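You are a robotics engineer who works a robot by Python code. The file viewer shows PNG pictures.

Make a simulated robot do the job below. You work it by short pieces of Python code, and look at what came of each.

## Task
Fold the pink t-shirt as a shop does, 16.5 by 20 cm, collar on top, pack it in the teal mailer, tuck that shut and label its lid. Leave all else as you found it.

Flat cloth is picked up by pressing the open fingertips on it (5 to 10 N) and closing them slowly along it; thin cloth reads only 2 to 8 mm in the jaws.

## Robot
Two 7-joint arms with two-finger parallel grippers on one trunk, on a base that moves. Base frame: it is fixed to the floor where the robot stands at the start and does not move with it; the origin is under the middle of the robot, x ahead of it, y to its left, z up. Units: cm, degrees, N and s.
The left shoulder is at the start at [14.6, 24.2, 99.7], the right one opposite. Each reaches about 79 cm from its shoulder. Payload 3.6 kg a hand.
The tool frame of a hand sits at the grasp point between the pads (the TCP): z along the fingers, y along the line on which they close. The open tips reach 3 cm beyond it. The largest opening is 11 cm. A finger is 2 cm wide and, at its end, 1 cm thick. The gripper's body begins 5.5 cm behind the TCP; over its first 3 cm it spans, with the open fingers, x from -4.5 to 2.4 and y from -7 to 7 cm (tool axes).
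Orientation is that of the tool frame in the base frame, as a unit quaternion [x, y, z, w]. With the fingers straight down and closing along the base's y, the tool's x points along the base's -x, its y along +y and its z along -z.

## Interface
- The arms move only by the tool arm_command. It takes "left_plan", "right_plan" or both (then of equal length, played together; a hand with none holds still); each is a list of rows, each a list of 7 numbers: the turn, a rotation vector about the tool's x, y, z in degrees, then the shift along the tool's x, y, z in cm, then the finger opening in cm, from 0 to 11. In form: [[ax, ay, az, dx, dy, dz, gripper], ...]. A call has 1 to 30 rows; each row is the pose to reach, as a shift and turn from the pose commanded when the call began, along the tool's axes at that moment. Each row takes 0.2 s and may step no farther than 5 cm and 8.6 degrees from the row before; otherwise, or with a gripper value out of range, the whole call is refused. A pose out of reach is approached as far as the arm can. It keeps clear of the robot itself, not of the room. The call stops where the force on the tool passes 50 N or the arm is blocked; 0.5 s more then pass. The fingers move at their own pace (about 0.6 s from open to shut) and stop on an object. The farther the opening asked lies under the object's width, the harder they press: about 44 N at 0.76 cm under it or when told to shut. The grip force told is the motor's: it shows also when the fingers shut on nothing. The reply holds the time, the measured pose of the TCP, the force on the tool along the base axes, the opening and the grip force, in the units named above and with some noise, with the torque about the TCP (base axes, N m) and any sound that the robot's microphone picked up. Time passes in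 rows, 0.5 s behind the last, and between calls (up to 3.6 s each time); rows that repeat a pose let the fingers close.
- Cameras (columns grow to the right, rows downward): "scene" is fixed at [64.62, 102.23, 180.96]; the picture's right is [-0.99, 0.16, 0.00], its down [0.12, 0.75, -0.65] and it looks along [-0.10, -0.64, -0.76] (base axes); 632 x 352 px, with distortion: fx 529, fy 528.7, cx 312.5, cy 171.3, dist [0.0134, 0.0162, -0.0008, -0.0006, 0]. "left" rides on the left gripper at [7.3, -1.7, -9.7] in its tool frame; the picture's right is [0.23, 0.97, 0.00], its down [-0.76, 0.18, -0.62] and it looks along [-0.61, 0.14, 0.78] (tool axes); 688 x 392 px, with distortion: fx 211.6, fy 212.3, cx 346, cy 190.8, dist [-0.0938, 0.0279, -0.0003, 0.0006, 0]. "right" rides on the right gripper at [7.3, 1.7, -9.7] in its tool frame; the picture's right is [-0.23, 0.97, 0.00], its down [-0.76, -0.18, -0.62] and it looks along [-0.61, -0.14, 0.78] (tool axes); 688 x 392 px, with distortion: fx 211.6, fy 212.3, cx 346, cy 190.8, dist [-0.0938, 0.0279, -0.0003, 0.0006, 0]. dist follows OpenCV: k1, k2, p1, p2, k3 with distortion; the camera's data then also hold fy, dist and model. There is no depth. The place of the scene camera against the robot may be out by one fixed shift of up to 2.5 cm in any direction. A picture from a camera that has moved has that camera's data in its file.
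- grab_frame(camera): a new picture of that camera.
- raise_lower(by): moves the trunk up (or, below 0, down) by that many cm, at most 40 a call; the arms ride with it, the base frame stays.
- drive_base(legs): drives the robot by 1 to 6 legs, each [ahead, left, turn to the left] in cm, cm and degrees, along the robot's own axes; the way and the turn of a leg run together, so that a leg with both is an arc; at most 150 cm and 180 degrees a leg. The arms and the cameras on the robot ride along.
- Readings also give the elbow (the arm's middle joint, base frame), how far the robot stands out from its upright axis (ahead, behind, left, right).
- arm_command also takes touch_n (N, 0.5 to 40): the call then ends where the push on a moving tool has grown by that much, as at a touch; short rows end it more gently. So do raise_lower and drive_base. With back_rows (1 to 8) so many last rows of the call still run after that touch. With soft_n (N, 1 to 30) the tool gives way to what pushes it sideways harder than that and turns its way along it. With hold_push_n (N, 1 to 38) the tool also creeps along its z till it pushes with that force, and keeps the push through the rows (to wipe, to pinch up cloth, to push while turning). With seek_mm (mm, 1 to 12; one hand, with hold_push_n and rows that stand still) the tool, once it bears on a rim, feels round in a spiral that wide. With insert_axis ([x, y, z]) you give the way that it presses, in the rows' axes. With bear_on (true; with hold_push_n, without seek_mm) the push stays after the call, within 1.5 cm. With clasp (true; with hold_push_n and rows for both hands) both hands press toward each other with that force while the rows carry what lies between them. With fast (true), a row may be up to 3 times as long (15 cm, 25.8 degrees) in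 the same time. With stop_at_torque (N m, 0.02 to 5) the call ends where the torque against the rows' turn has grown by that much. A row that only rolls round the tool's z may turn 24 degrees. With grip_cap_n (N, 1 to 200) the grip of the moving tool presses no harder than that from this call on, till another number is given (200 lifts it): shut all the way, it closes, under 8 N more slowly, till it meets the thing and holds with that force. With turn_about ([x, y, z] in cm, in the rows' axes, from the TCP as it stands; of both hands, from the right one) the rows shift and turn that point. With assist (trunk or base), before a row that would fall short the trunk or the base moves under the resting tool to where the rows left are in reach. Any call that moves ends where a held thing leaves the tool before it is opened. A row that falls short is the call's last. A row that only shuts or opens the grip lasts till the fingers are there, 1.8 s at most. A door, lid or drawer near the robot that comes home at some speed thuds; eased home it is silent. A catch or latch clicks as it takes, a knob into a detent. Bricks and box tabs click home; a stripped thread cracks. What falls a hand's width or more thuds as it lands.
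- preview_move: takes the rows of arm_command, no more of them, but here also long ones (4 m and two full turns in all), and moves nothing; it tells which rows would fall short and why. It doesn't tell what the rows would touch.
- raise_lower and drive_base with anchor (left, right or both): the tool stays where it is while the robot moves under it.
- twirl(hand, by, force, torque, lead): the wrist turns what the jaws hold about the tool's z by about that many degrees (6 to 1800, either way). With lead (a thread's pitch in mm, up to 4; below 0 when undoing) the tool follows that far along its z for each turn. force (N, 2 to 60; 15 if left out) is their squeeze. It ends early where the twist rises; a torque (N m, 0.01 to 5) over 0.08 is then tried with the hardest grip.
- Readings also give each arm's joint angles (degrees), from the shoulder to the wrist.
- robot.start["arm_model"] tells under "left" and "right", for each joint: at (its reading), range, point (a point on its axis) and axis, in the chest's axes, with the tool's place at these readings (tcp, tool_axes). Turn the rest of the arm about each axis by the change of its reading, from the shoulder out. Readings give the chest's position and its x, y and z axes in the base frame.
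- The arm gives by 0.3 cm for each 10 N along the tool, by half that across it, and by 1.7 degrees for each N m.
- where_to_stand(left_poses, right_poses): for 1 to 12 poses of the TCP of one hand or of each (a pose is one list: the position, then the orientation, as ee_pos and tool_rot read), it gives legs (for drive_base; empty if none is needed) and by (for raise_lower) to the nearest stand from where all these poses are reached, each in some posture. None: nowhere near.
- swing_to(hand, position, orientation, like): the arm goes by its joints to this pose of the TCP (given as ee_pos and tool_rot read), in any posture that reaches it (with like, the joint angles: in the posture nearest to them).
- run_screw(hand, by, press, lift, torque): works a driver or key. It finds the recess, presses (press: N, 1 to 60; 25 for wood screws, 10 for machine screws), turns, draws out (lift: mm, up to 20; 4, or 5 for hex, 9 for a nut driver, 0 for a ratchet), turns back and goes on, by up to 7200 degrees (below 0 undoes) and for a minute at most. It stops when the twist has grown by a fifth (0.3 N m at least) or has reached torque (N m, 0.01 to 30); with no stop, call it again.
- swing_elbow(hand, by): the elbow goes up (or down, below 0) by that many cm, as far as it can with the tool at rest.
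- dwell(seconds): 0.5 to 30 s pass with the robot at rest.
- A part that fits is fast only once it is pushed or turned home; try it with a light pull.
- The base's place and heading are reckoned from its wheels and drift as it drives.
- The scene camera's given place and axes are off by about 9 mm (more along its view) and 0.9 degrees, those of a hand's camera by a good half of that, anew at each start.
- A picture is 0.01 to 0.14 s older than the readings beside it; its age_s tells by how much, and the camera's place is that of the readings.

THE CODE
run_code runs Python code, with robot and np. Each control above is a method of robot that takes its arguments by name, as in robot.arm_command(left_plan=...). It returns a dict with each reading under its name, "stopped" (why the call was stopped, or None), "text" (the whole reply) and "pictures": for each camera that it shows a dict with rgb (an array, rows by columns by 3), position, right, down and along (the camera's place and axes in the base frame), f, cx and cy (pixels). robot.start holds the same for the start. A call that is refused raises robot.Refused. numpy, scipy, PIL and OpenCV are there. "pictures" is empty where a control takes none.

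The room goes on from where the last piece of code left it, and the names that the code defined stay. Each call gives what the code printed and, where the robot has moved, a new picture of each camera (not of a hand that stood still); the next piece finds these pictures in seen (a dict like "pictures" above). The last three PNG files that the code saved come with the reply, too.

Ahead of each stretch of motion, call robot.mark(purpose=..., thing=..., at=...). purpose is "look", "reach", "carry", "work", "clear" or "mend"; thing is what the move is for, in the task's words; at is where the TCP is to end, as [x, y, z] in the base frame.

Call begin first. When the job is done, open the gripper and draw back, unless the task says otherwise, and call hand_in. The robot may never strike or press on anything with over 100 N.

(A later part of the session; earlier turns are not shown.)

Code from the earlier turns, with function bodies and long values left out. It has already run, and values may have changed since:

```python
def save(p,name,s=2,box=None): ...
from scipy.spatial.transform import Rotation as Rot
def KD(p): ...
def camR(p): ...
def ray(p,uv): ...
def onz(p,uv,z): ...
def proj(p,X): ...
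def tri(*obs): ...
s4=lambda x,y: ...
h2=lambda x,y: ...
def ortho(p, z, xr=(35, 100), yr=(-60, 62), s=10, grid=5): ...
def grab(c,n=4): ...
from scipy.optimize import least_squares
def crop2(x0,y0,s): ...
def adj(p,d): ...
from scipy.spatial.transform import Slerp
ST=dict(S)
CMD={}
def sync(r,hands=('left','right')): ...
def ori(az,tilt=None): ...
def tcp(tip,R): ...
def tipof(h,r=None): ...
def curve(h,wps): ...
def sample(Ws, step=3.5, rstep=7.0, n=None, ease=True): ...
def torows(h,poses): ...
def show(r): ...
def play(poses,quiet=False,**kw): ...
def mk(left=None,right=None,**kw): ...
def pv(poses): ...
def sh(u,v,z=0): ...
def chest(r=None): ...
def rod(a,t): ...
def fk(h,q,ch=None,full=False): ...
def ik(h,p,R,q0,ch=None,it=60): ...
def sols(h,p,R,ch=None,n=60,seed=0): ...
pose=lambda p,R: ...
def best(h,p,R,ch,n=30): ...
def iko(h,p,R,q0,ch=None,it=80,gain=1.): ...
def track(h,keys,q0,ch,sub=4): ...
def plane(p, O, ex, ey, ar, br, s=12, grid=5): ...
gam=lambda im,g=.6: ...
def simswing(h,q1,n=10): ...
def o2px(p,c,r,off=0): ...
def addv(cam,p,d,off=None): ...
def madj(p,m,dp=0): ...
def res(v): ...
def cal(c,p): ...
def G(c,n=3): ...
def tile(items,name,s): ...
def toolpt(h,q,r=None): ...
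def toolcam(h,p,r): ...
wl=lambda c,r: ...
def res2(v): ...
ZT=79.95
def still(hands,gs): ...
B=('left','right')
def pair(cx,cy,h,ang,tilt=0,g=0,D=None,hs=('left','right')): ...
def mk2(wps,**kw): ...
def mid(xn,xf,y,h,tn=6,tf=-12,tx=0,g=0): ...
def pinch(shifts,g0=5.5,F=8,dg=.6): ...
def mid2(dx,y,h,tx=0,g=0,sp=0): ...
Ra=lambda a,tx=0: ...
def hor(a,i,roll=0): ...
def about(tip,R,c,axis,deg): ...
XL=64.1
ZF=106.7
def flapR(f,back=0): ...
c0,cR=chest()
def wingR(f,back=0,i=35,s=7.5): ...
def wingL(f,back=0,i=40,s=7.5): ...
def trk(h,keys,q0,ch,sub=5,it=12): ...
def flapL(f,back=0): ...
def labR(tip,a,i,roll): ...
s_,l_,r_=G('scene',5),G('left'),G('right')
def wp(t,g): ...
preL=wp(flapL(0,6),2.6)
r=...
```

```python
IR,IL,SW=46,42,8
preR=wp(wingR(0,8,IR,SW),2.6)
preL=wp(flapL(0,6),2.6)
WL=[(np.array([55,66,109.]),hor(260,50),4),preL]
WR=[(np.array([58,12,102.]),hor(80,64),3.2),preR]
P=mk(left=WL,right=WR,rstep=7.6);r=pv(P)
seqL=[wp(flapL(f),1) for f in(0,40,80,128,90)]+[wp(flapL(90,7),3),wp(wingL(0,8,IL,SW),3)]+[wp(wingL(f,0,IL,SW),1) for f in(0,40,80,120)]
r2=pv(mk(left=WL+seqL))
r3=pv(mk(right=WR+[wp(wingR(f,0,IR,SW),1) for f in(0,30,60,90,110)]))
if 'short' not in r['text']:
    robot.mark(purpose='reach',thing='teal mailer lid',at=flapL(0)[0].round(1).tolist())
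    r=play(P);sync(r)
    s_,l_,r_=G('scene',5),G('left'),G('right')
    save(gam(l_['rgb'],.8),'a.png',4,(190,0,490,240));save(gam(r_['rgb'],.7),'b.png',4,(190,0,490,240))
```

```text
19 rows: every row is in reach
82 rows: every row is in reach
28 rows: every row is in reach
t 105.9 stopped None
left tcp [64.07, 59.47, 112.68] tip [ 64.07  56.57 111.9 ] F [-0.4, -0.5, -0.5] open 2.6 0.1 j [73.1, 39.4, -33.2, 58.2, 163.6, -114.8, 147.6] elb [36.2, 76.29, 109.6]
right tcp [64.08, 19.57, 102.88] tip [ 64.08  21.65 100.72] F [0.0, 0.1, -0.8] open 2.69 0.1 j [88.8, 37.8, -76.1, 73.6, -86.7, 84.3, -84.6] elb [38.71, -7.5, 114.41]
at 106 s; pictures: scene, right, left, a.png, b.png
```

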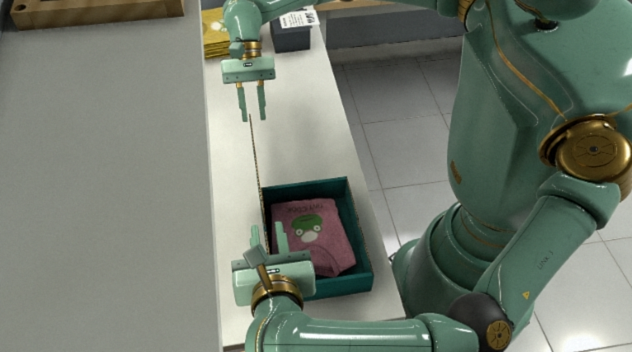

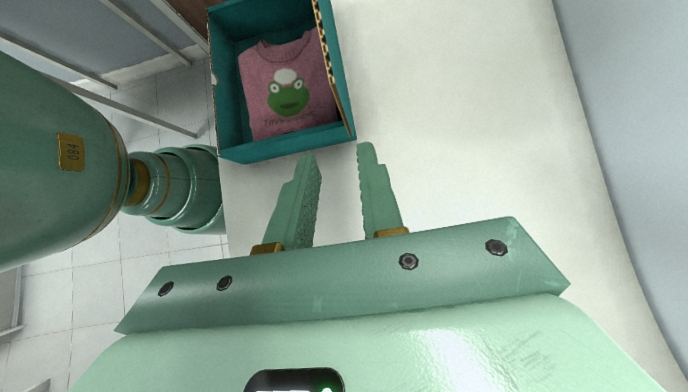

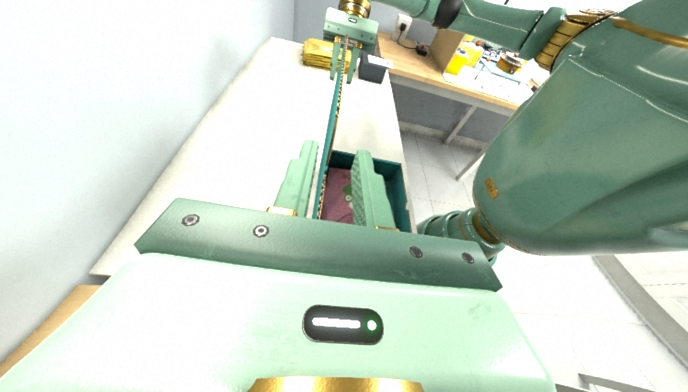

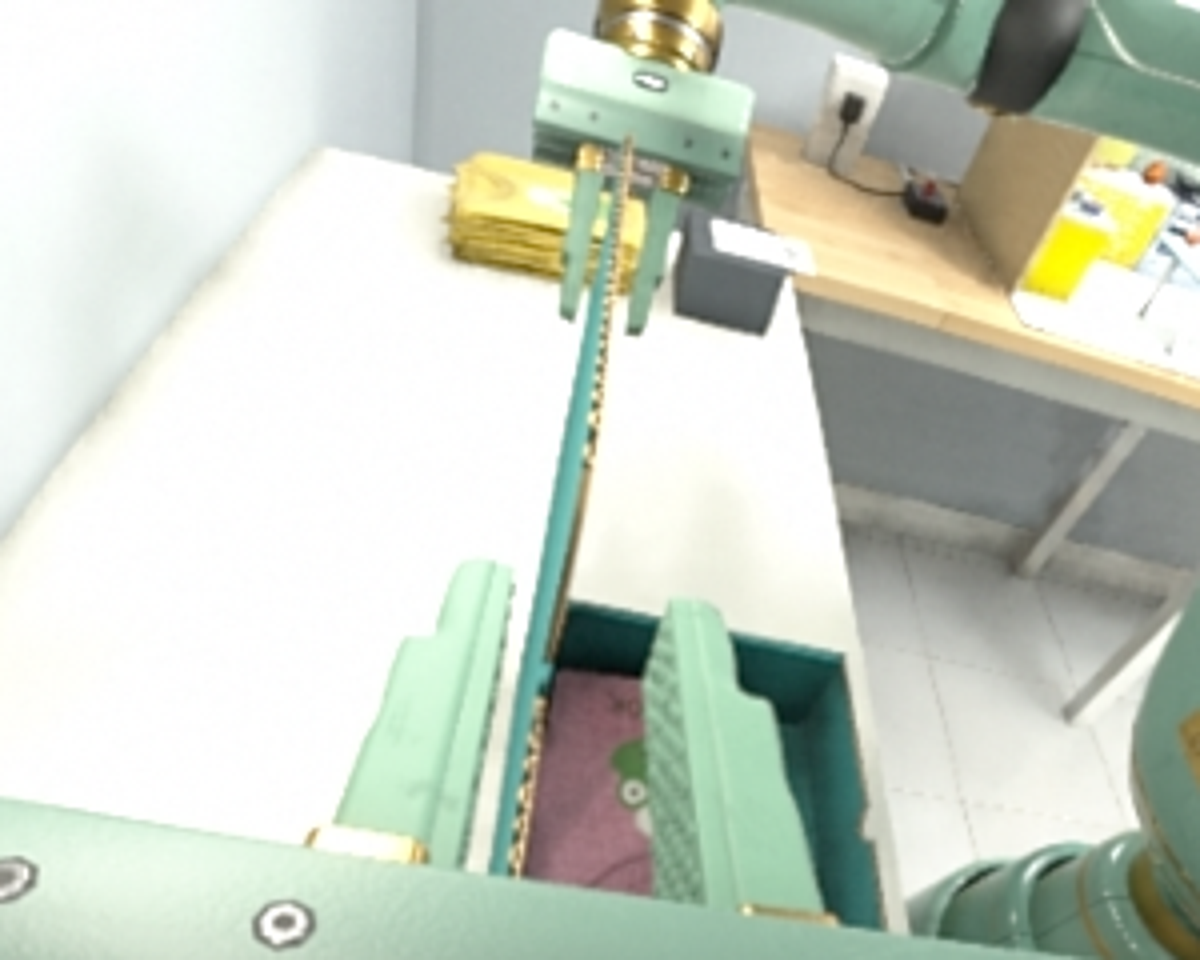

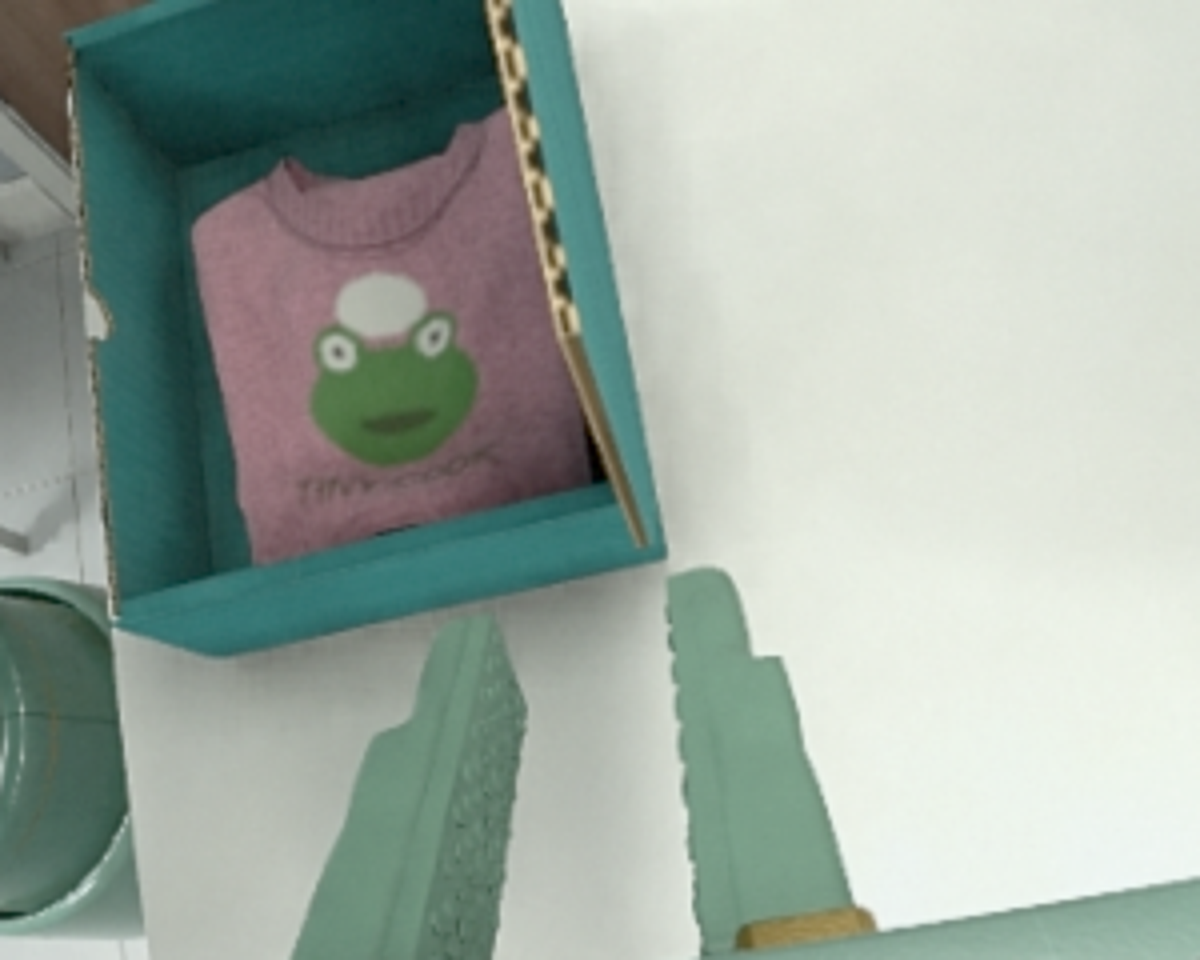

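```python
c4=crop2(190,0,4)
def onax(p,uv,k,val): o,d=ray(p,uv);return (o+d*(val-o[k])/d[k]).round(2)
print('L flap far top',onax(l_,c4(628,140),2,112.6),'near top',onax(l_,c4(591,462),2,112.8),'crease',onax(l_,c4(552,660),2,106.7),'wing top start',onax(l_,c4(541,700),2,106))
print('L box NR top',onax(l_,c4(842,655),2,86.9),'FR',onax(l_,c4(572,603),2,86.9))
print('R wing corner',onax(r_,c4(570,335),2,96),onax(r_,c4(570,335),1,24.1),'root',onax(r_,c4(643,543),2,87.8),'edge top',onax(r_,c4(500,5),1,24.1))
print('R box NR top',onax(r_,c4(113,625),2,86.9),'NR bot',onax(r_,c4(222,657),2,ZT),'NL top',onax(r_,c4(68,38),2,86.9),'back corner',onax(r_,c4(666,556),2,86.9))
```

```text
L flap far top [ 64.53  32.47 112.6 ] near top [ 64.4   52.87 112.8 ] crease [ 64.23  52.65 106.7 ] wing top start [ 64.32  53.44 106.  ]
L box NR top [44.38 28.83 86.9 ] FR [62.15 29.17 86.9 ]
R wing corner [63.85 30.23 96.  ] [ 64.96  24.1  105.21] root [64.12 27.94 87.8 ] edge top [ 65.32  24.1  109.11]
R box NR top [43.84 29.63 86.9 ] NR bot [43.79 29.83 79.95] NL top [43.31 56.08 86.9 ] back corner [64.74 27.68 86.9 ]
at 106 s; pictures: none, as the robot has not moved
```

```python
def fitoff(p,pairs,sr=.4):
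    X=np.array([a for a,b in pairs],float);Uv=np.array([b for a,b in pairs],float)
    f=lambda d:np.r_[((proj(adj(p,d),X)-Uv)/.8).ravel(),d[:3]/1.,d[3:]/sr]
    o=least_squares(f,np.zeros(6));print('offset',o.x.round(2),'res',(proj(adj(p,o.x),X)-Uv).round(1).tolist());return o.x
dR=fitoff(r_,[((44.2,28.8,86.9),c4(113,625)),((44.2,28.8,79.95),c4(222,657)),((44.15,54.15,86.9),c4(68,38)),((64.1,24.1,104.1),c4(570,335)),((64.1,24.1,96),c4(643,543)),((44.5,53.3,80.25),c4(178,168))])
dL=fitoff(l_,[((44.2,28.8,86.9),c4(842,655)),((64.1,32.4,112.8),c4(628,140)),((64.1,52.7,106.7),c4(552,660)),((64.1,53.2,106),c4(541,700)),((44.3,41.5,86.2),c4(866,820))])
for h in B: print(h,[proj(s_,toolpt(h,[0,sg*(ST[h+'_opening']/2+.5),3]))[0].round(1).tolist() for sg in(-1,1)])
tile([(s_,(230,85,275,135)),(s_,(245,210,295,260))],'a.png',14)
```

```text
offset [-1.   -0.38 -0.33 -0.7  -1.05 -0.56] res [[0.4, -0.2], [0.7, 0.7], [0.1, -1.0], [-0.4, -0.5], [-0.2, 0.8], [0.7, 0.8]]
offset [-0.25  0.08  0.18 -0.04 -0.61 -0.32] res [[0.2, -0.5], [0.6, -0.2], [-0.7, 0.9], [0.7, -1.1], [-1.1, 0.9]]
left [[252.7, 228.3], [276.1, 225.2]]
right [[259.7, 119.4], [242.2, 121.3]]
at 106 s; pictures: a.png
```

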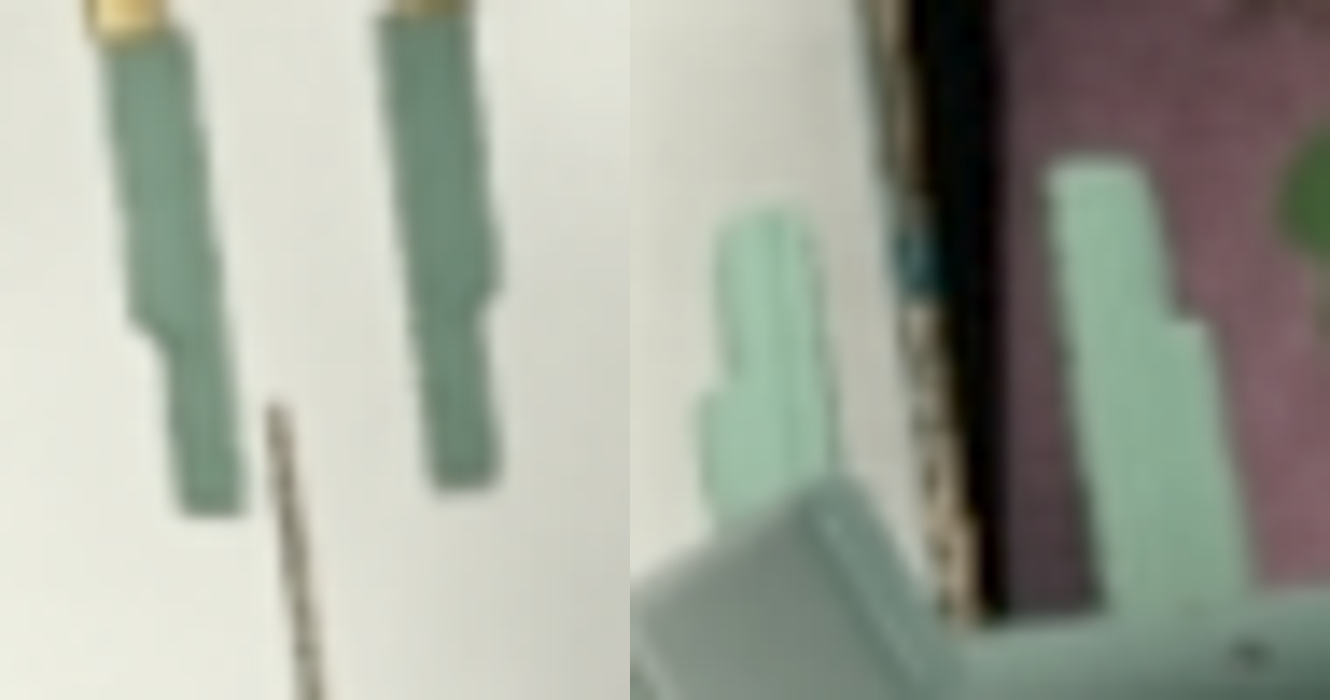

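```python
OFF={'left':np.array([.25,0,0]),'right':np.array([.7,.35,.2])}
def wl(t,g): return (t[0]+OFF['left'],t[1],g)
def wr(t,g): return (t[0]+OFF['right'],t[1],g)
robot.mark(purpose='reach',thing='teal mailer tuck flap',at=wl(flapL(0),0)[0].round(1).tolist())
r=play(mk(left=[wl(flapL(0,3),2.4),wl(flapL(0),1.6)],step=2),quiet=True);print(r['left_ft_force'],r['left_torque'])
robot.mark(purpose='work',thing='teal mailer tuck flap',at=wl(flapL(125),0)[0].round(1).tolist())
P={'left':[list(wl(flapL(f),.9)) for f in [0,3]+list(np.arange(9,124,7))+[125]]}
r=play(P);print(r['left_torque'])
s_,l_,r_=G('scene',5),G('left'),G('right')
save(gam(s_['rgb']),'a.png',5,(200,90,400,320));save(gam(l_['rgb'],.8),'b.png',3,(150,0,550,260))
```

```text
[-0.7, -1.0, -0.5] [-0.02, 0.03, 0.13]
t 112.1 stopped stopped in row 16 (left hand): the held thing left the tool; the commanded pose is now the measured one
left tcp [59.88, 53.67, 106.85] tip [ 60.68  50.78 106.93] F [-1.0, -2.2, 5.0] open 0.86 2.9 j [36.8, 20.3, 5.1, 91.3, 133.0, -96.2, 57.0] elb [28.91, 68.79, 93.81]
right tcp [64.03, 19.53, 102.91] tip [ 64.03  21.61 100.75] F [0.3, 0.1, -0.8] open 2.69 0.1 j [88.9, 37.9, -76.1, 73.7, -86.8, 84.3, -84.5] elb [38.71, -7.5, 114.41]
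[-0.12, 0.08, 0.1]
at 112 s; pictures: scene, left, a.png, b.png
```

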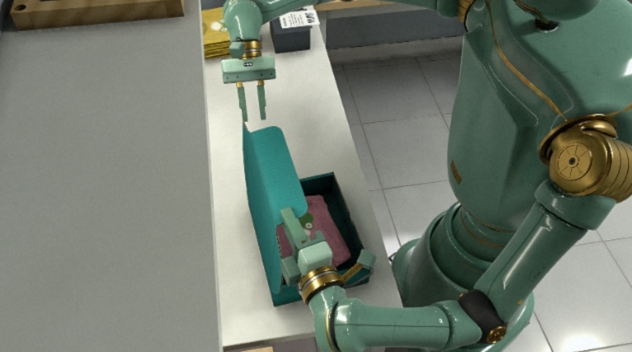

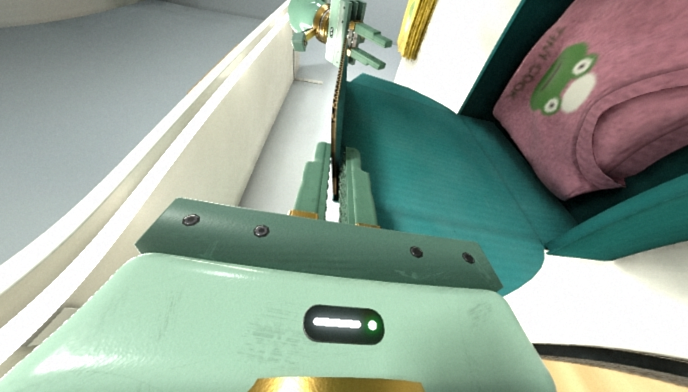

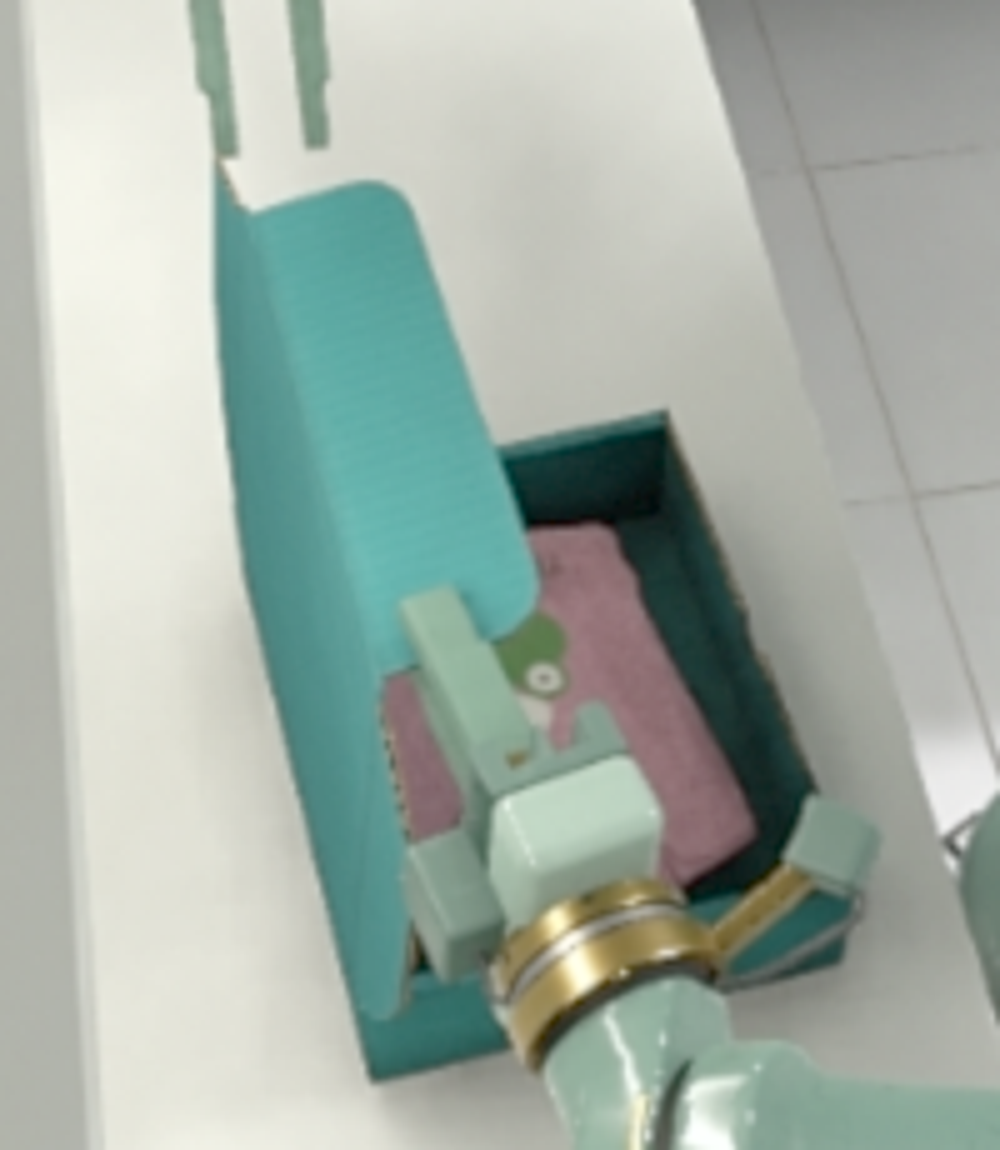

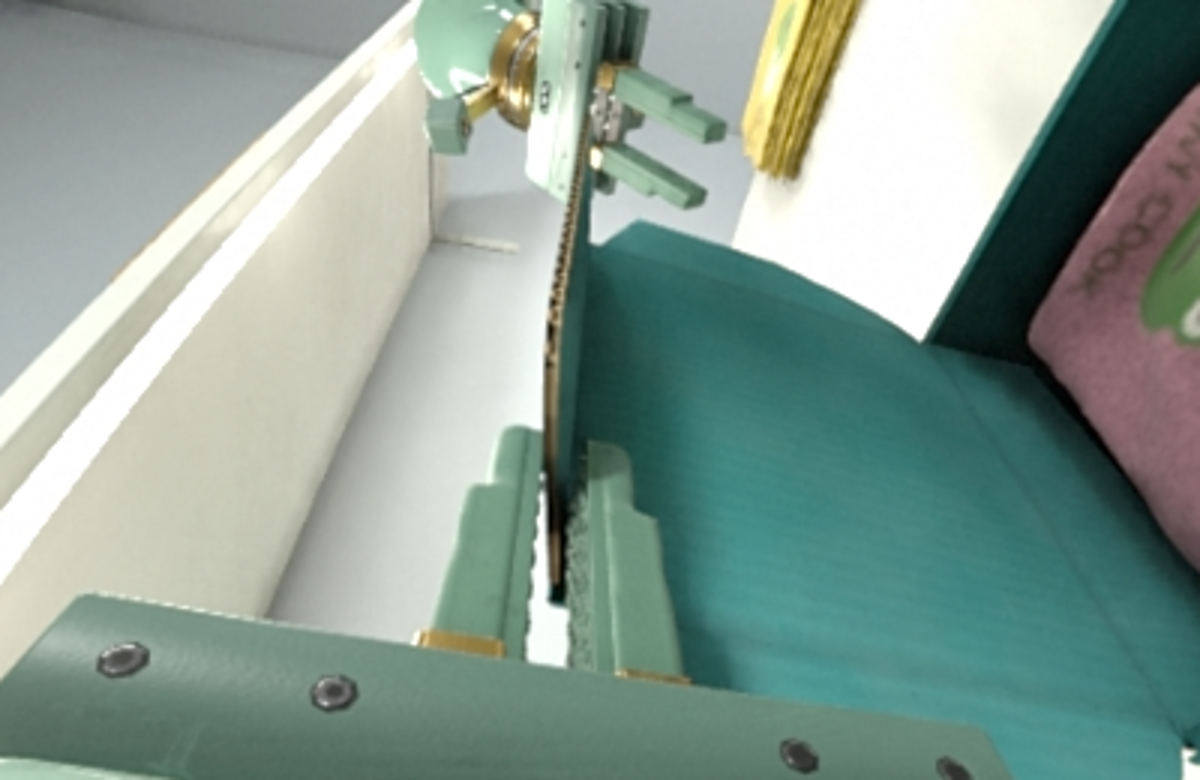

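```python
c5=crop2(200,90,5);c3=crop2(150,0,3)
for n,u,z in(('NRtop',(667,410),86.9),('NLbot',(843,963),ZT),('FLbot',(372,1082),ZT),('crease+y',(385,672),106.5),('crease-y',(250,213),106.5),('wingR top',(222,157),104)): print(n,onz(s_,c5(*u),z).round(2))
print('flap far tip',tri((s_,c5(400,195)),(l_,c3(585,125))))
print('wing corner',tri((s_,c5(222,157)),(l_,c3(638,220))))
print('hinge R',onz(l_,c3(925,343),86.9),'hinge L',onz(l_,(544,250),86.9))
save(gam(r_['rgb'],.7),'a.png',3,(150,0,550,260))
print(Rot.from_quat(ST['left_tool_rot']).as_matrix().round(2))
```

```text
NRtop [46.95 26.97 86.9 ]
NLbot [43.93 52.11 79.95]
FLbot [63.98 54.33 79.95]
crease+y [ 61.99  52.67 106.5 ]
crease-y [ 64.63  30.76 106.5 ]
wingR top [ 65.5   24.98 104.  ]
flap far tip (array([ 59.11,  31.96, 107.66]), [0.21, 0.21])
wing corner (array([ 65.61,  25.11, 104.01]), [0.14, 0.14])
hinge R [67.06223826 29.60873563 86.9       ] hinge L [64.37076596 54.41324711 86.9       ]
[[-0.96  0.07  0.27]
 [-0.27 -0.01 -0.96]
 [-0.06 -1.    0.03]]
at 112 s; pictures: a.png
```

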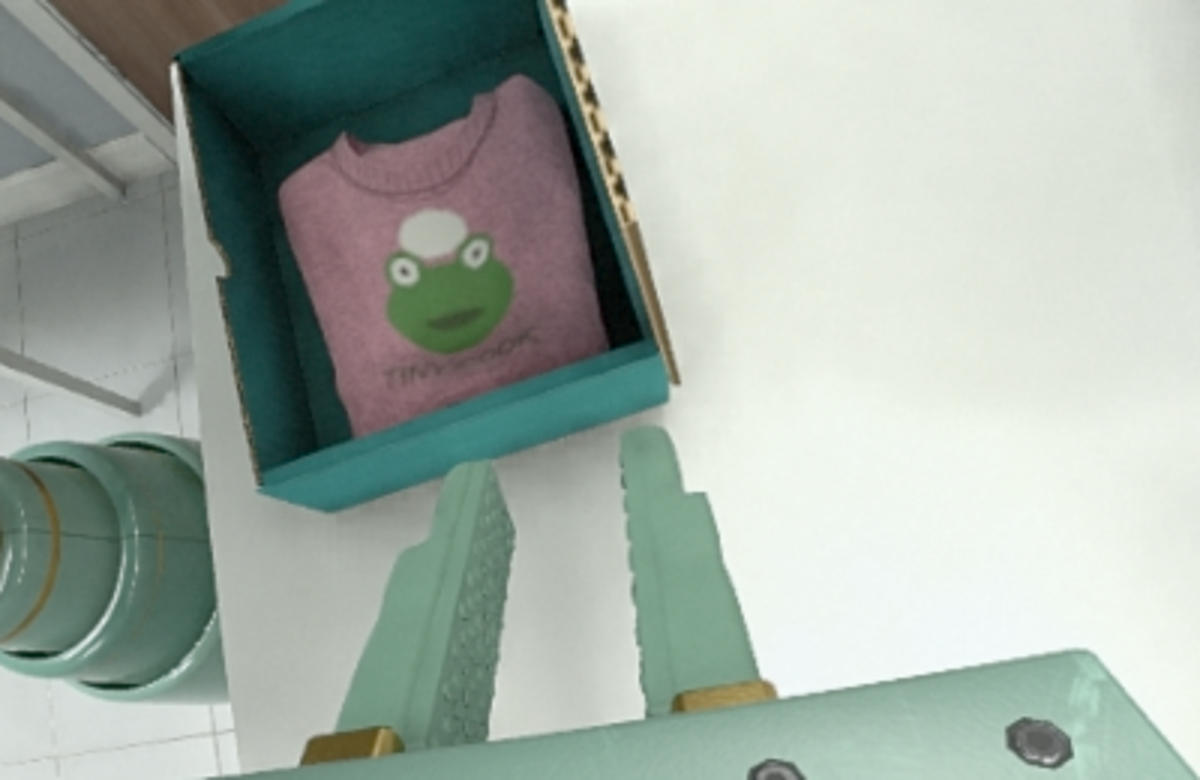

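```python
YAW=6.8;ub=np.array([-np.sin(np.radians(YAW)),np.cos(np.radians(YAW)),0]);vb=np.array([ub[1],-ub[0],0])
cF=np.array([62.0,52.67,106.5])+OFF['left']
t0_=tipof('left');R0_=CMD['left'][1]
def more(f,out=0):
    return about(t0_-vb*out,R0_,cF,-ub,f)
robot.mark(purpose='work',thing='teal mailer tuck flap',at=more(35)[0].round(1).tolist())
P={'left':[list(more(f,.6*f/35))+[.9] for f in(3,9,15,21,27,32,35)]}
r=play(P);print(r['left_torque'])
s_,l_,r_=G('scene',5),G('left'),G('right')
save(gam(s_['rgb']),'a.png',5,(200,90,400,320));save(gam(l_['rgb'],.8),'b.png',3,(150,0,550,260))
```

```text
t 113.8 stopped None
left tcp [59.56, 53.7, 105.26] tip [ 60.24  50.8  105.58] F [-1.0, -2.4, 5.5] open 0.86 2.5 j [36.4, 12.7, 12.4, 87.2, 135.9, -106.9, 23.0] elb [29.19, 65.19, 92.71]
right tcp [64.04, 19.53, 102.89] tip [ 64.04  21.61 100.73] F [0.3, 0.1, -0.8] open 2.69 0.1 j [88.9, 37.8, -76.1, 73.7, -86.8, 84.2, -84.5] elb [38.71, -7.5, 114.41]
[-0.12, 0.12, 0.07]
at 114 s; pictures: scene, left, a.png, b.png
```

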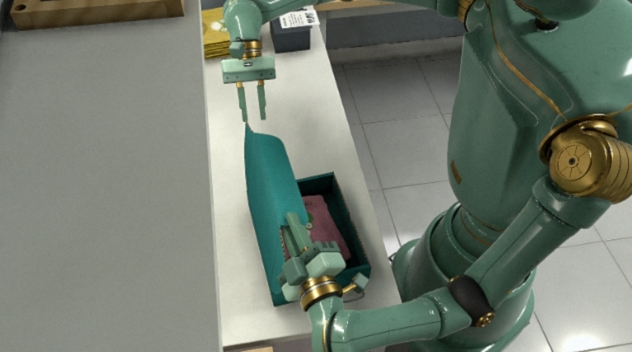

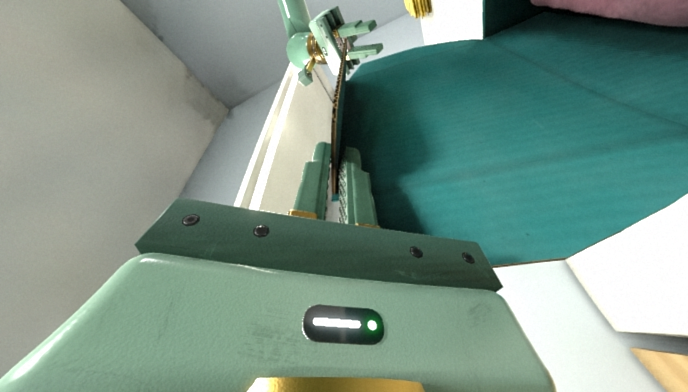

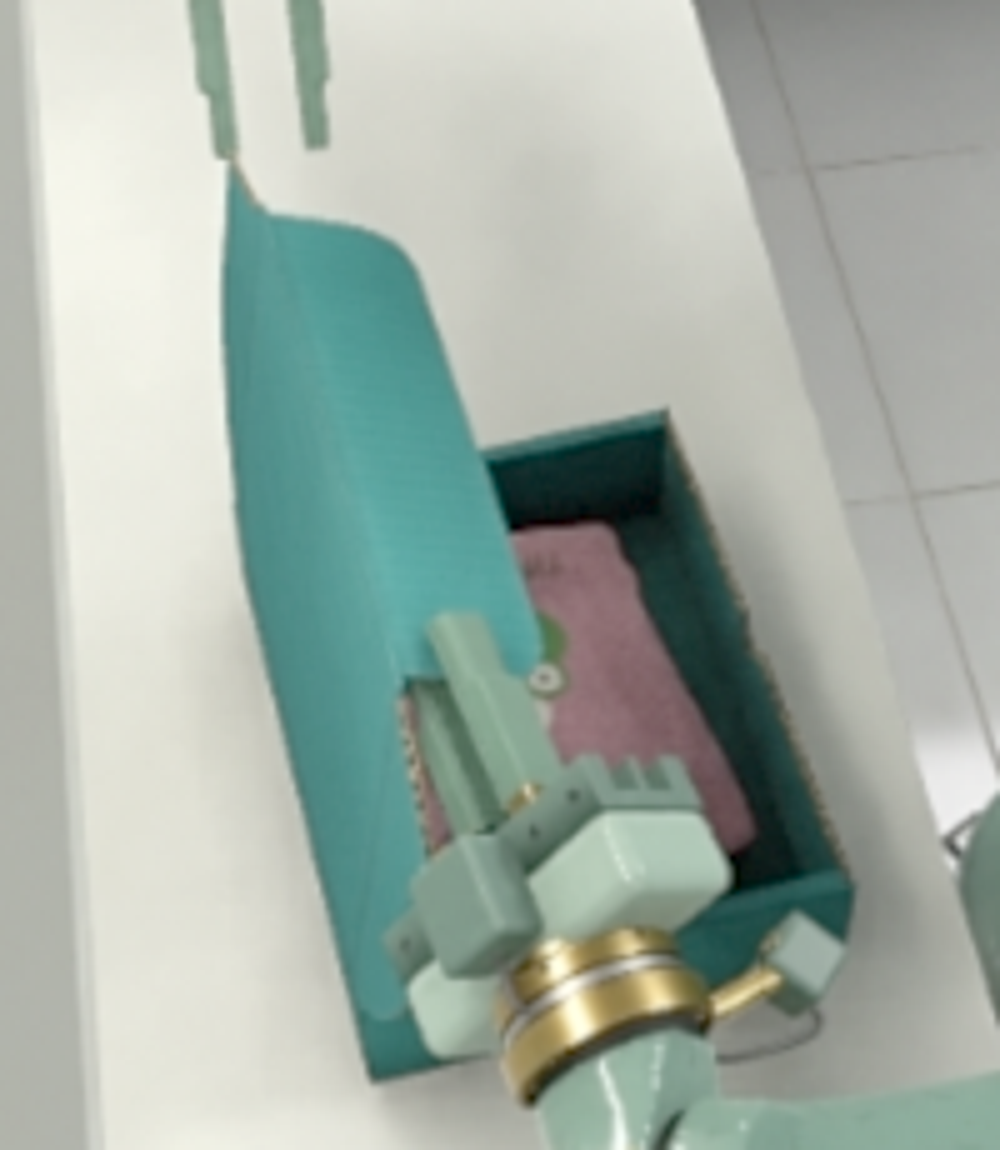

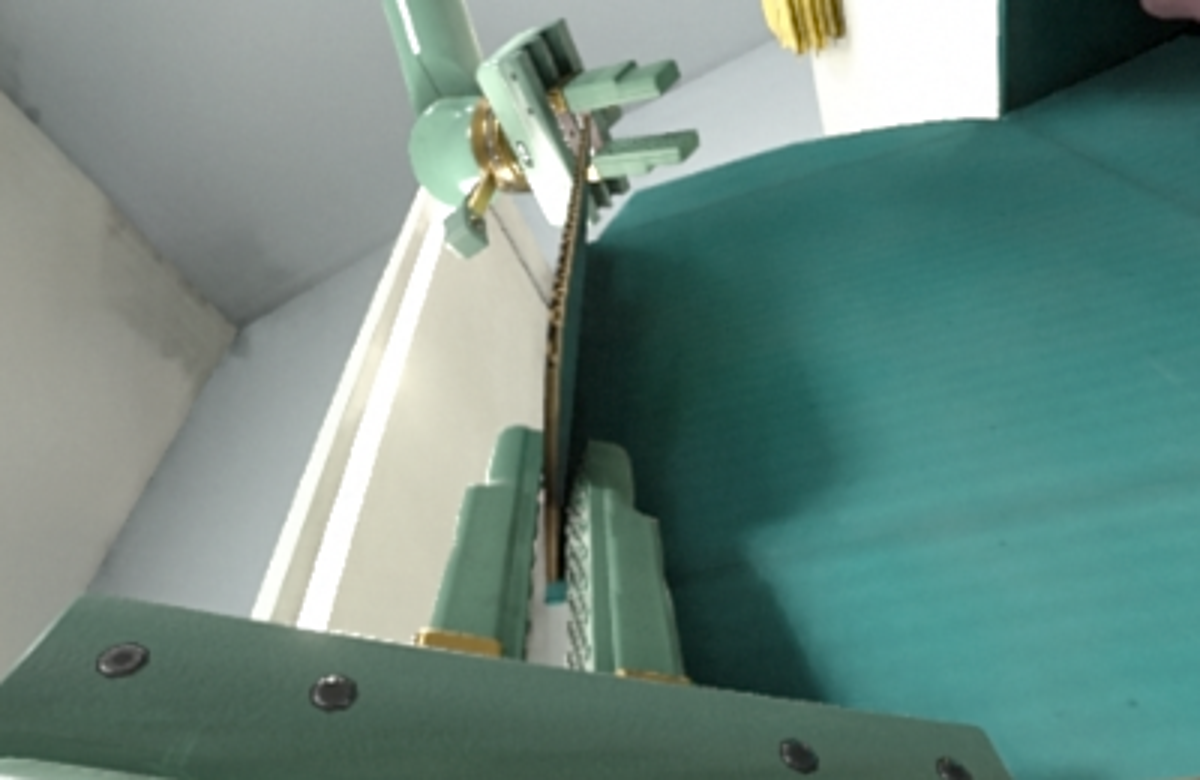

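```python
print([onz(s_,c5(*u),106.4).round(2) for u in((402,680),(268,213))])
cF=np.array([61.45,52.6,106.4])+OFF['left']
t0_=tipof('left');R0_=CMD['left'][1]
robot.mark(purpose='clear',thing='teal mailer tuck flap',at=more(-42)[0].round(1).tolist())
P={'left':[list(more(f,.5*-f/42))+[g] for f,g in((-4,.9),(-11,.9),(-18,1.4),(-25,1.8),(-32,2.2),(-38,2.6),(-42,2.6))]}
r=play(P);print(r['left_torque'])
s_,l_,r_=G('scene',5),G('left'),G('right')
save(gam(s_['rgb']),'a.png',5,(200,90,400,320));save(gam(l_['rgb'],.8),'b.png',3,(150,0,550,260))
```

```text
[array([ 61.47,  53.01, 106.4 ]), array([ 63.95,  30.77, 106.4 ])]
t 115.7 stopped None
left tcp [59.01, 53.71, 107.04] tip [ 59.82  50.82 107.05] F [0.0, -1.1, 0.0] open 2.6 0.5 j [35.5, 22.7, 3.9, 94.4, 133.0, -94.1, 65.1] elb [28.11, 69.9, 93.9]
right tcp [64.08, 19.56, 102.88] tip [ 64.08  21.64 100.72] F [0.3, 0.1, -1.0] open 2.69 0.1 j [88.9, 37.9, -76.1, 73.7, -86.8, 84.3, -84.5] elb [38.7, -7.6, 114.41]
[-0.06, 0.04, 0.11]
at 116 s; pictures: scene, left, a.png, b.png
```

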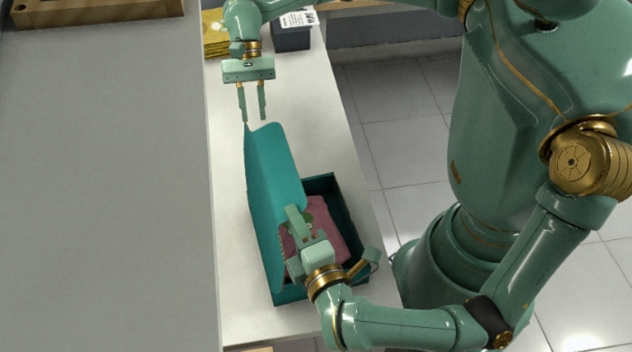

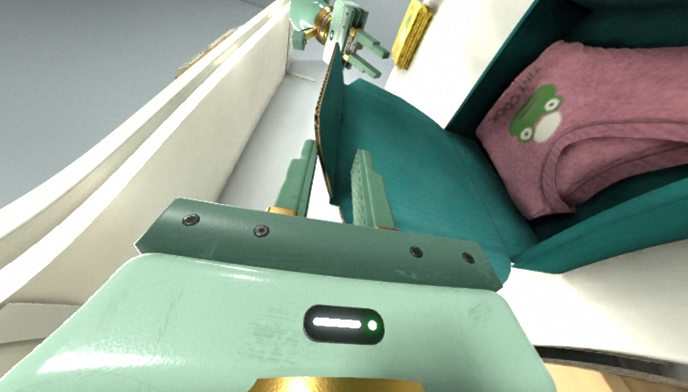

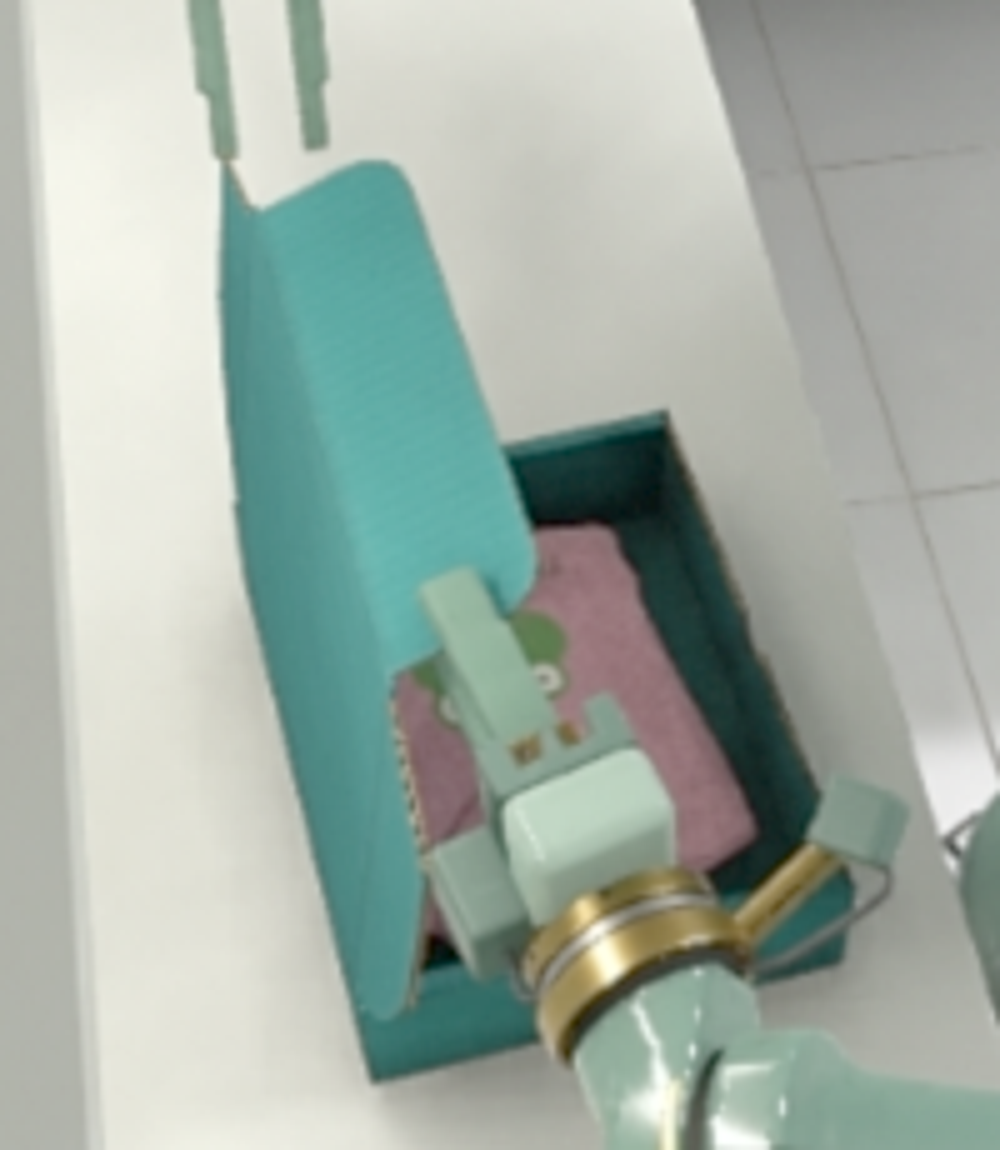

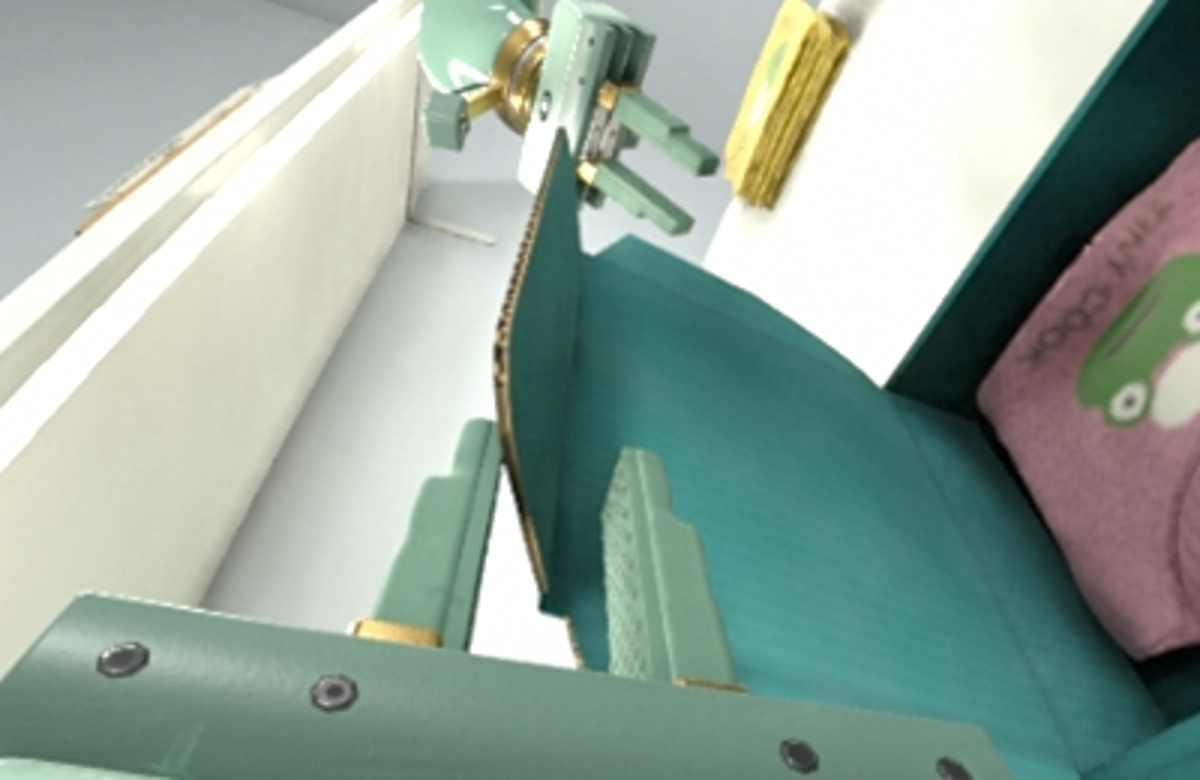

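```python
print('flap tip',tri((s_,c5(392,165)),(l_,c3(562,130))),'crease',[onz(s_,c5(*u),106.5).round(2) for u in((392,675),(260,210))],'wing',tri((s_,c5(227,160)),(l_,c3(630,237))))
BOX=dict(H=np.array([65.45,41.7,87.0]),yaw=6.7,alpha=83.)
def bax():
    a=np.radians(BOX['yaw']);u=np.array([-np.sin(a),np.cos(a),0]);return u,np.array([u[1],-u[0],0])
def lidax(alpha=None):
    u,v=bax();a=np.radians(BOX['alpha'] if alpha is None else alpha);Z=np.array([0,0,1.])
    return -v*np.cos(a)+Z*np.sin(a),-v*np.sin(a)-Z*np.cos(a)
INC={'left':44,'right':46}
def wingpose(h,f,psi,g,s=13.5,rt=3.8,back=0,alpha=None,oalpha=None,corner=None):
    """outer pad against the wing folded by f; hand yawed by psi. corner=r: touch with the tip's corner at that radius"""
    u,v=bax();es,ed=lidax(alpha);ew=u*(1 if h=='right' else -1);C=BOX['H']-11.6*ew
    os_,od=lidax(alpha if oalpha is None else oalpha)
    F,Ps,i=np.radians([f,psi,INC[h]])
    wd=-np.cos(F)*ew+np.sin(F)*ed;wn=-np.sin(F)*ew-np.cos(F)*ed
    b=-np.cos(Ps)*ew+np.sin(Ps)*od;n=-np.sin(Ps)*ew-np.cos(Ps)*od
    z=-b*np.cos(i)-os_*np.sin(i);up=-b*np.sin(i)+os_*np.cos(i);x=up if h=='right' else -up
    R=Rot.from_matrix(np.stack([x,np.cross(z,x),z],1))
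    if corner is None: pad=C+5.8*wd+.15*wn+s*es-(5.8-rt)*b
    else: pad=C+corner*wd+.15*wn+(s+.68)*es-.95*up
    tip=pad-n*g/2-back*z
    return (tcp(tip,R)+OFF[h],R,g)
def wingpre(h,back,g): # centred on the flat wing
    p,R,_=wingpose(h,0,0,.3,back=back);return (p,R,g)
pl,Rl_,_=CMD['left'];zl=Rl_.as_matrix()[:,2]
tgt=wingpre('left',6,2.4)
midR=Slerp([0,1],Rot.concatenate([Rl_,tgt[1]]))
WL=[(pl-3.5*zl+[0,0,.6],Rl_,2.6),(np.array([59,64.5,109.]),midR(.25),2.6),(tgt[0]+[-.5,1,1],midR(.8),2.4),tgt]
tr=wingpre('right',6,2.4);p0,R0_,_=CMD['right'];sr=Slerp([0,1],Rot.concatenate([R0_,tr[1]]))
WR=[(p0+(tr[0]-p0)*t,sr(t),2.6) for t in(.05,.35,.8)]+[tr]
P=mk(left=WL,right=WR,rstep=7.5);r=pv(P)
def both(fn): return [fn('left'),fn('right')]
seq=[both(lambda h:wingpre(h,0,1.6))]+[both(lambda h:wingpose(h,f,f+12,.9)) for f in(0,30,62)]+[both(lambda h:wingpose(h,f,ps,g,corner=3.2)) for f,ps,g in((78,72,2.4),(93,45,3.2),(93,0,3.2))]+[both(lambda h:wingpose(h,93,-3,.6,corner=3.2,alpha=a,oalpha=85)) for a in(83,60,45,30)]
r2=pv(mk(left=WL+[w[0] for w in seq],right=WR+[w[1] for w in seq]))
if 'short' not in r['text']:
    robot.mark(purpose='reach',thing='teal mailer lid wings',at=wingpre('left',0,0)[0].round(1).tolist())
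    r=play(P);sync(r)
    s_,l_,r_=G('scene',5),G('left'),G('right')
    save(gam(s_['rgb']),'a.png',4,(200,50,400,330));save(gam(l_['rgb'],.8),'b.png',4,(190,0,490,240));save(gam(r_['rgb'],.7),'c.png',4,(190,0,490,240))
```

```text
flap tip (array([ 59.14,  31.53, 108.99]), [0.02, 0.02]) crease [array([ 61.77,  52.82, 106.5 ]), array([ 64.24,  30.66, 106.5 ])] wing (array([ 65.39,  25.19, 103.92]), [0.09, 0.09])
18 rows: every row is in reach
47 rows: every row is in reach
t 119.5 stopped None
left tcp [60.84, 63.14, 106.46] tip [ 61.35  61.04 104.38] F [0.1, -0.8, -0.5] open 2.31 0.1 j [57.1, 34.6, -5.9, 82.9, 134.8, -137.4, -9.3] elb [33.81, 75.2, 103.3]
right tcp [66.24, 20.23, 107.03] tip [ 66.26  22.33 104.89] F [0.2, 0.2, -1.0] open 2.39 0.2 j [94.0, 33.3, -76.1, 65.6, -86.6, 89.6, -97.2] elb [40.19, -5.4, 116.69]
at 120 s; pictures: scene, right, left, a.png, b.png, c.png
```

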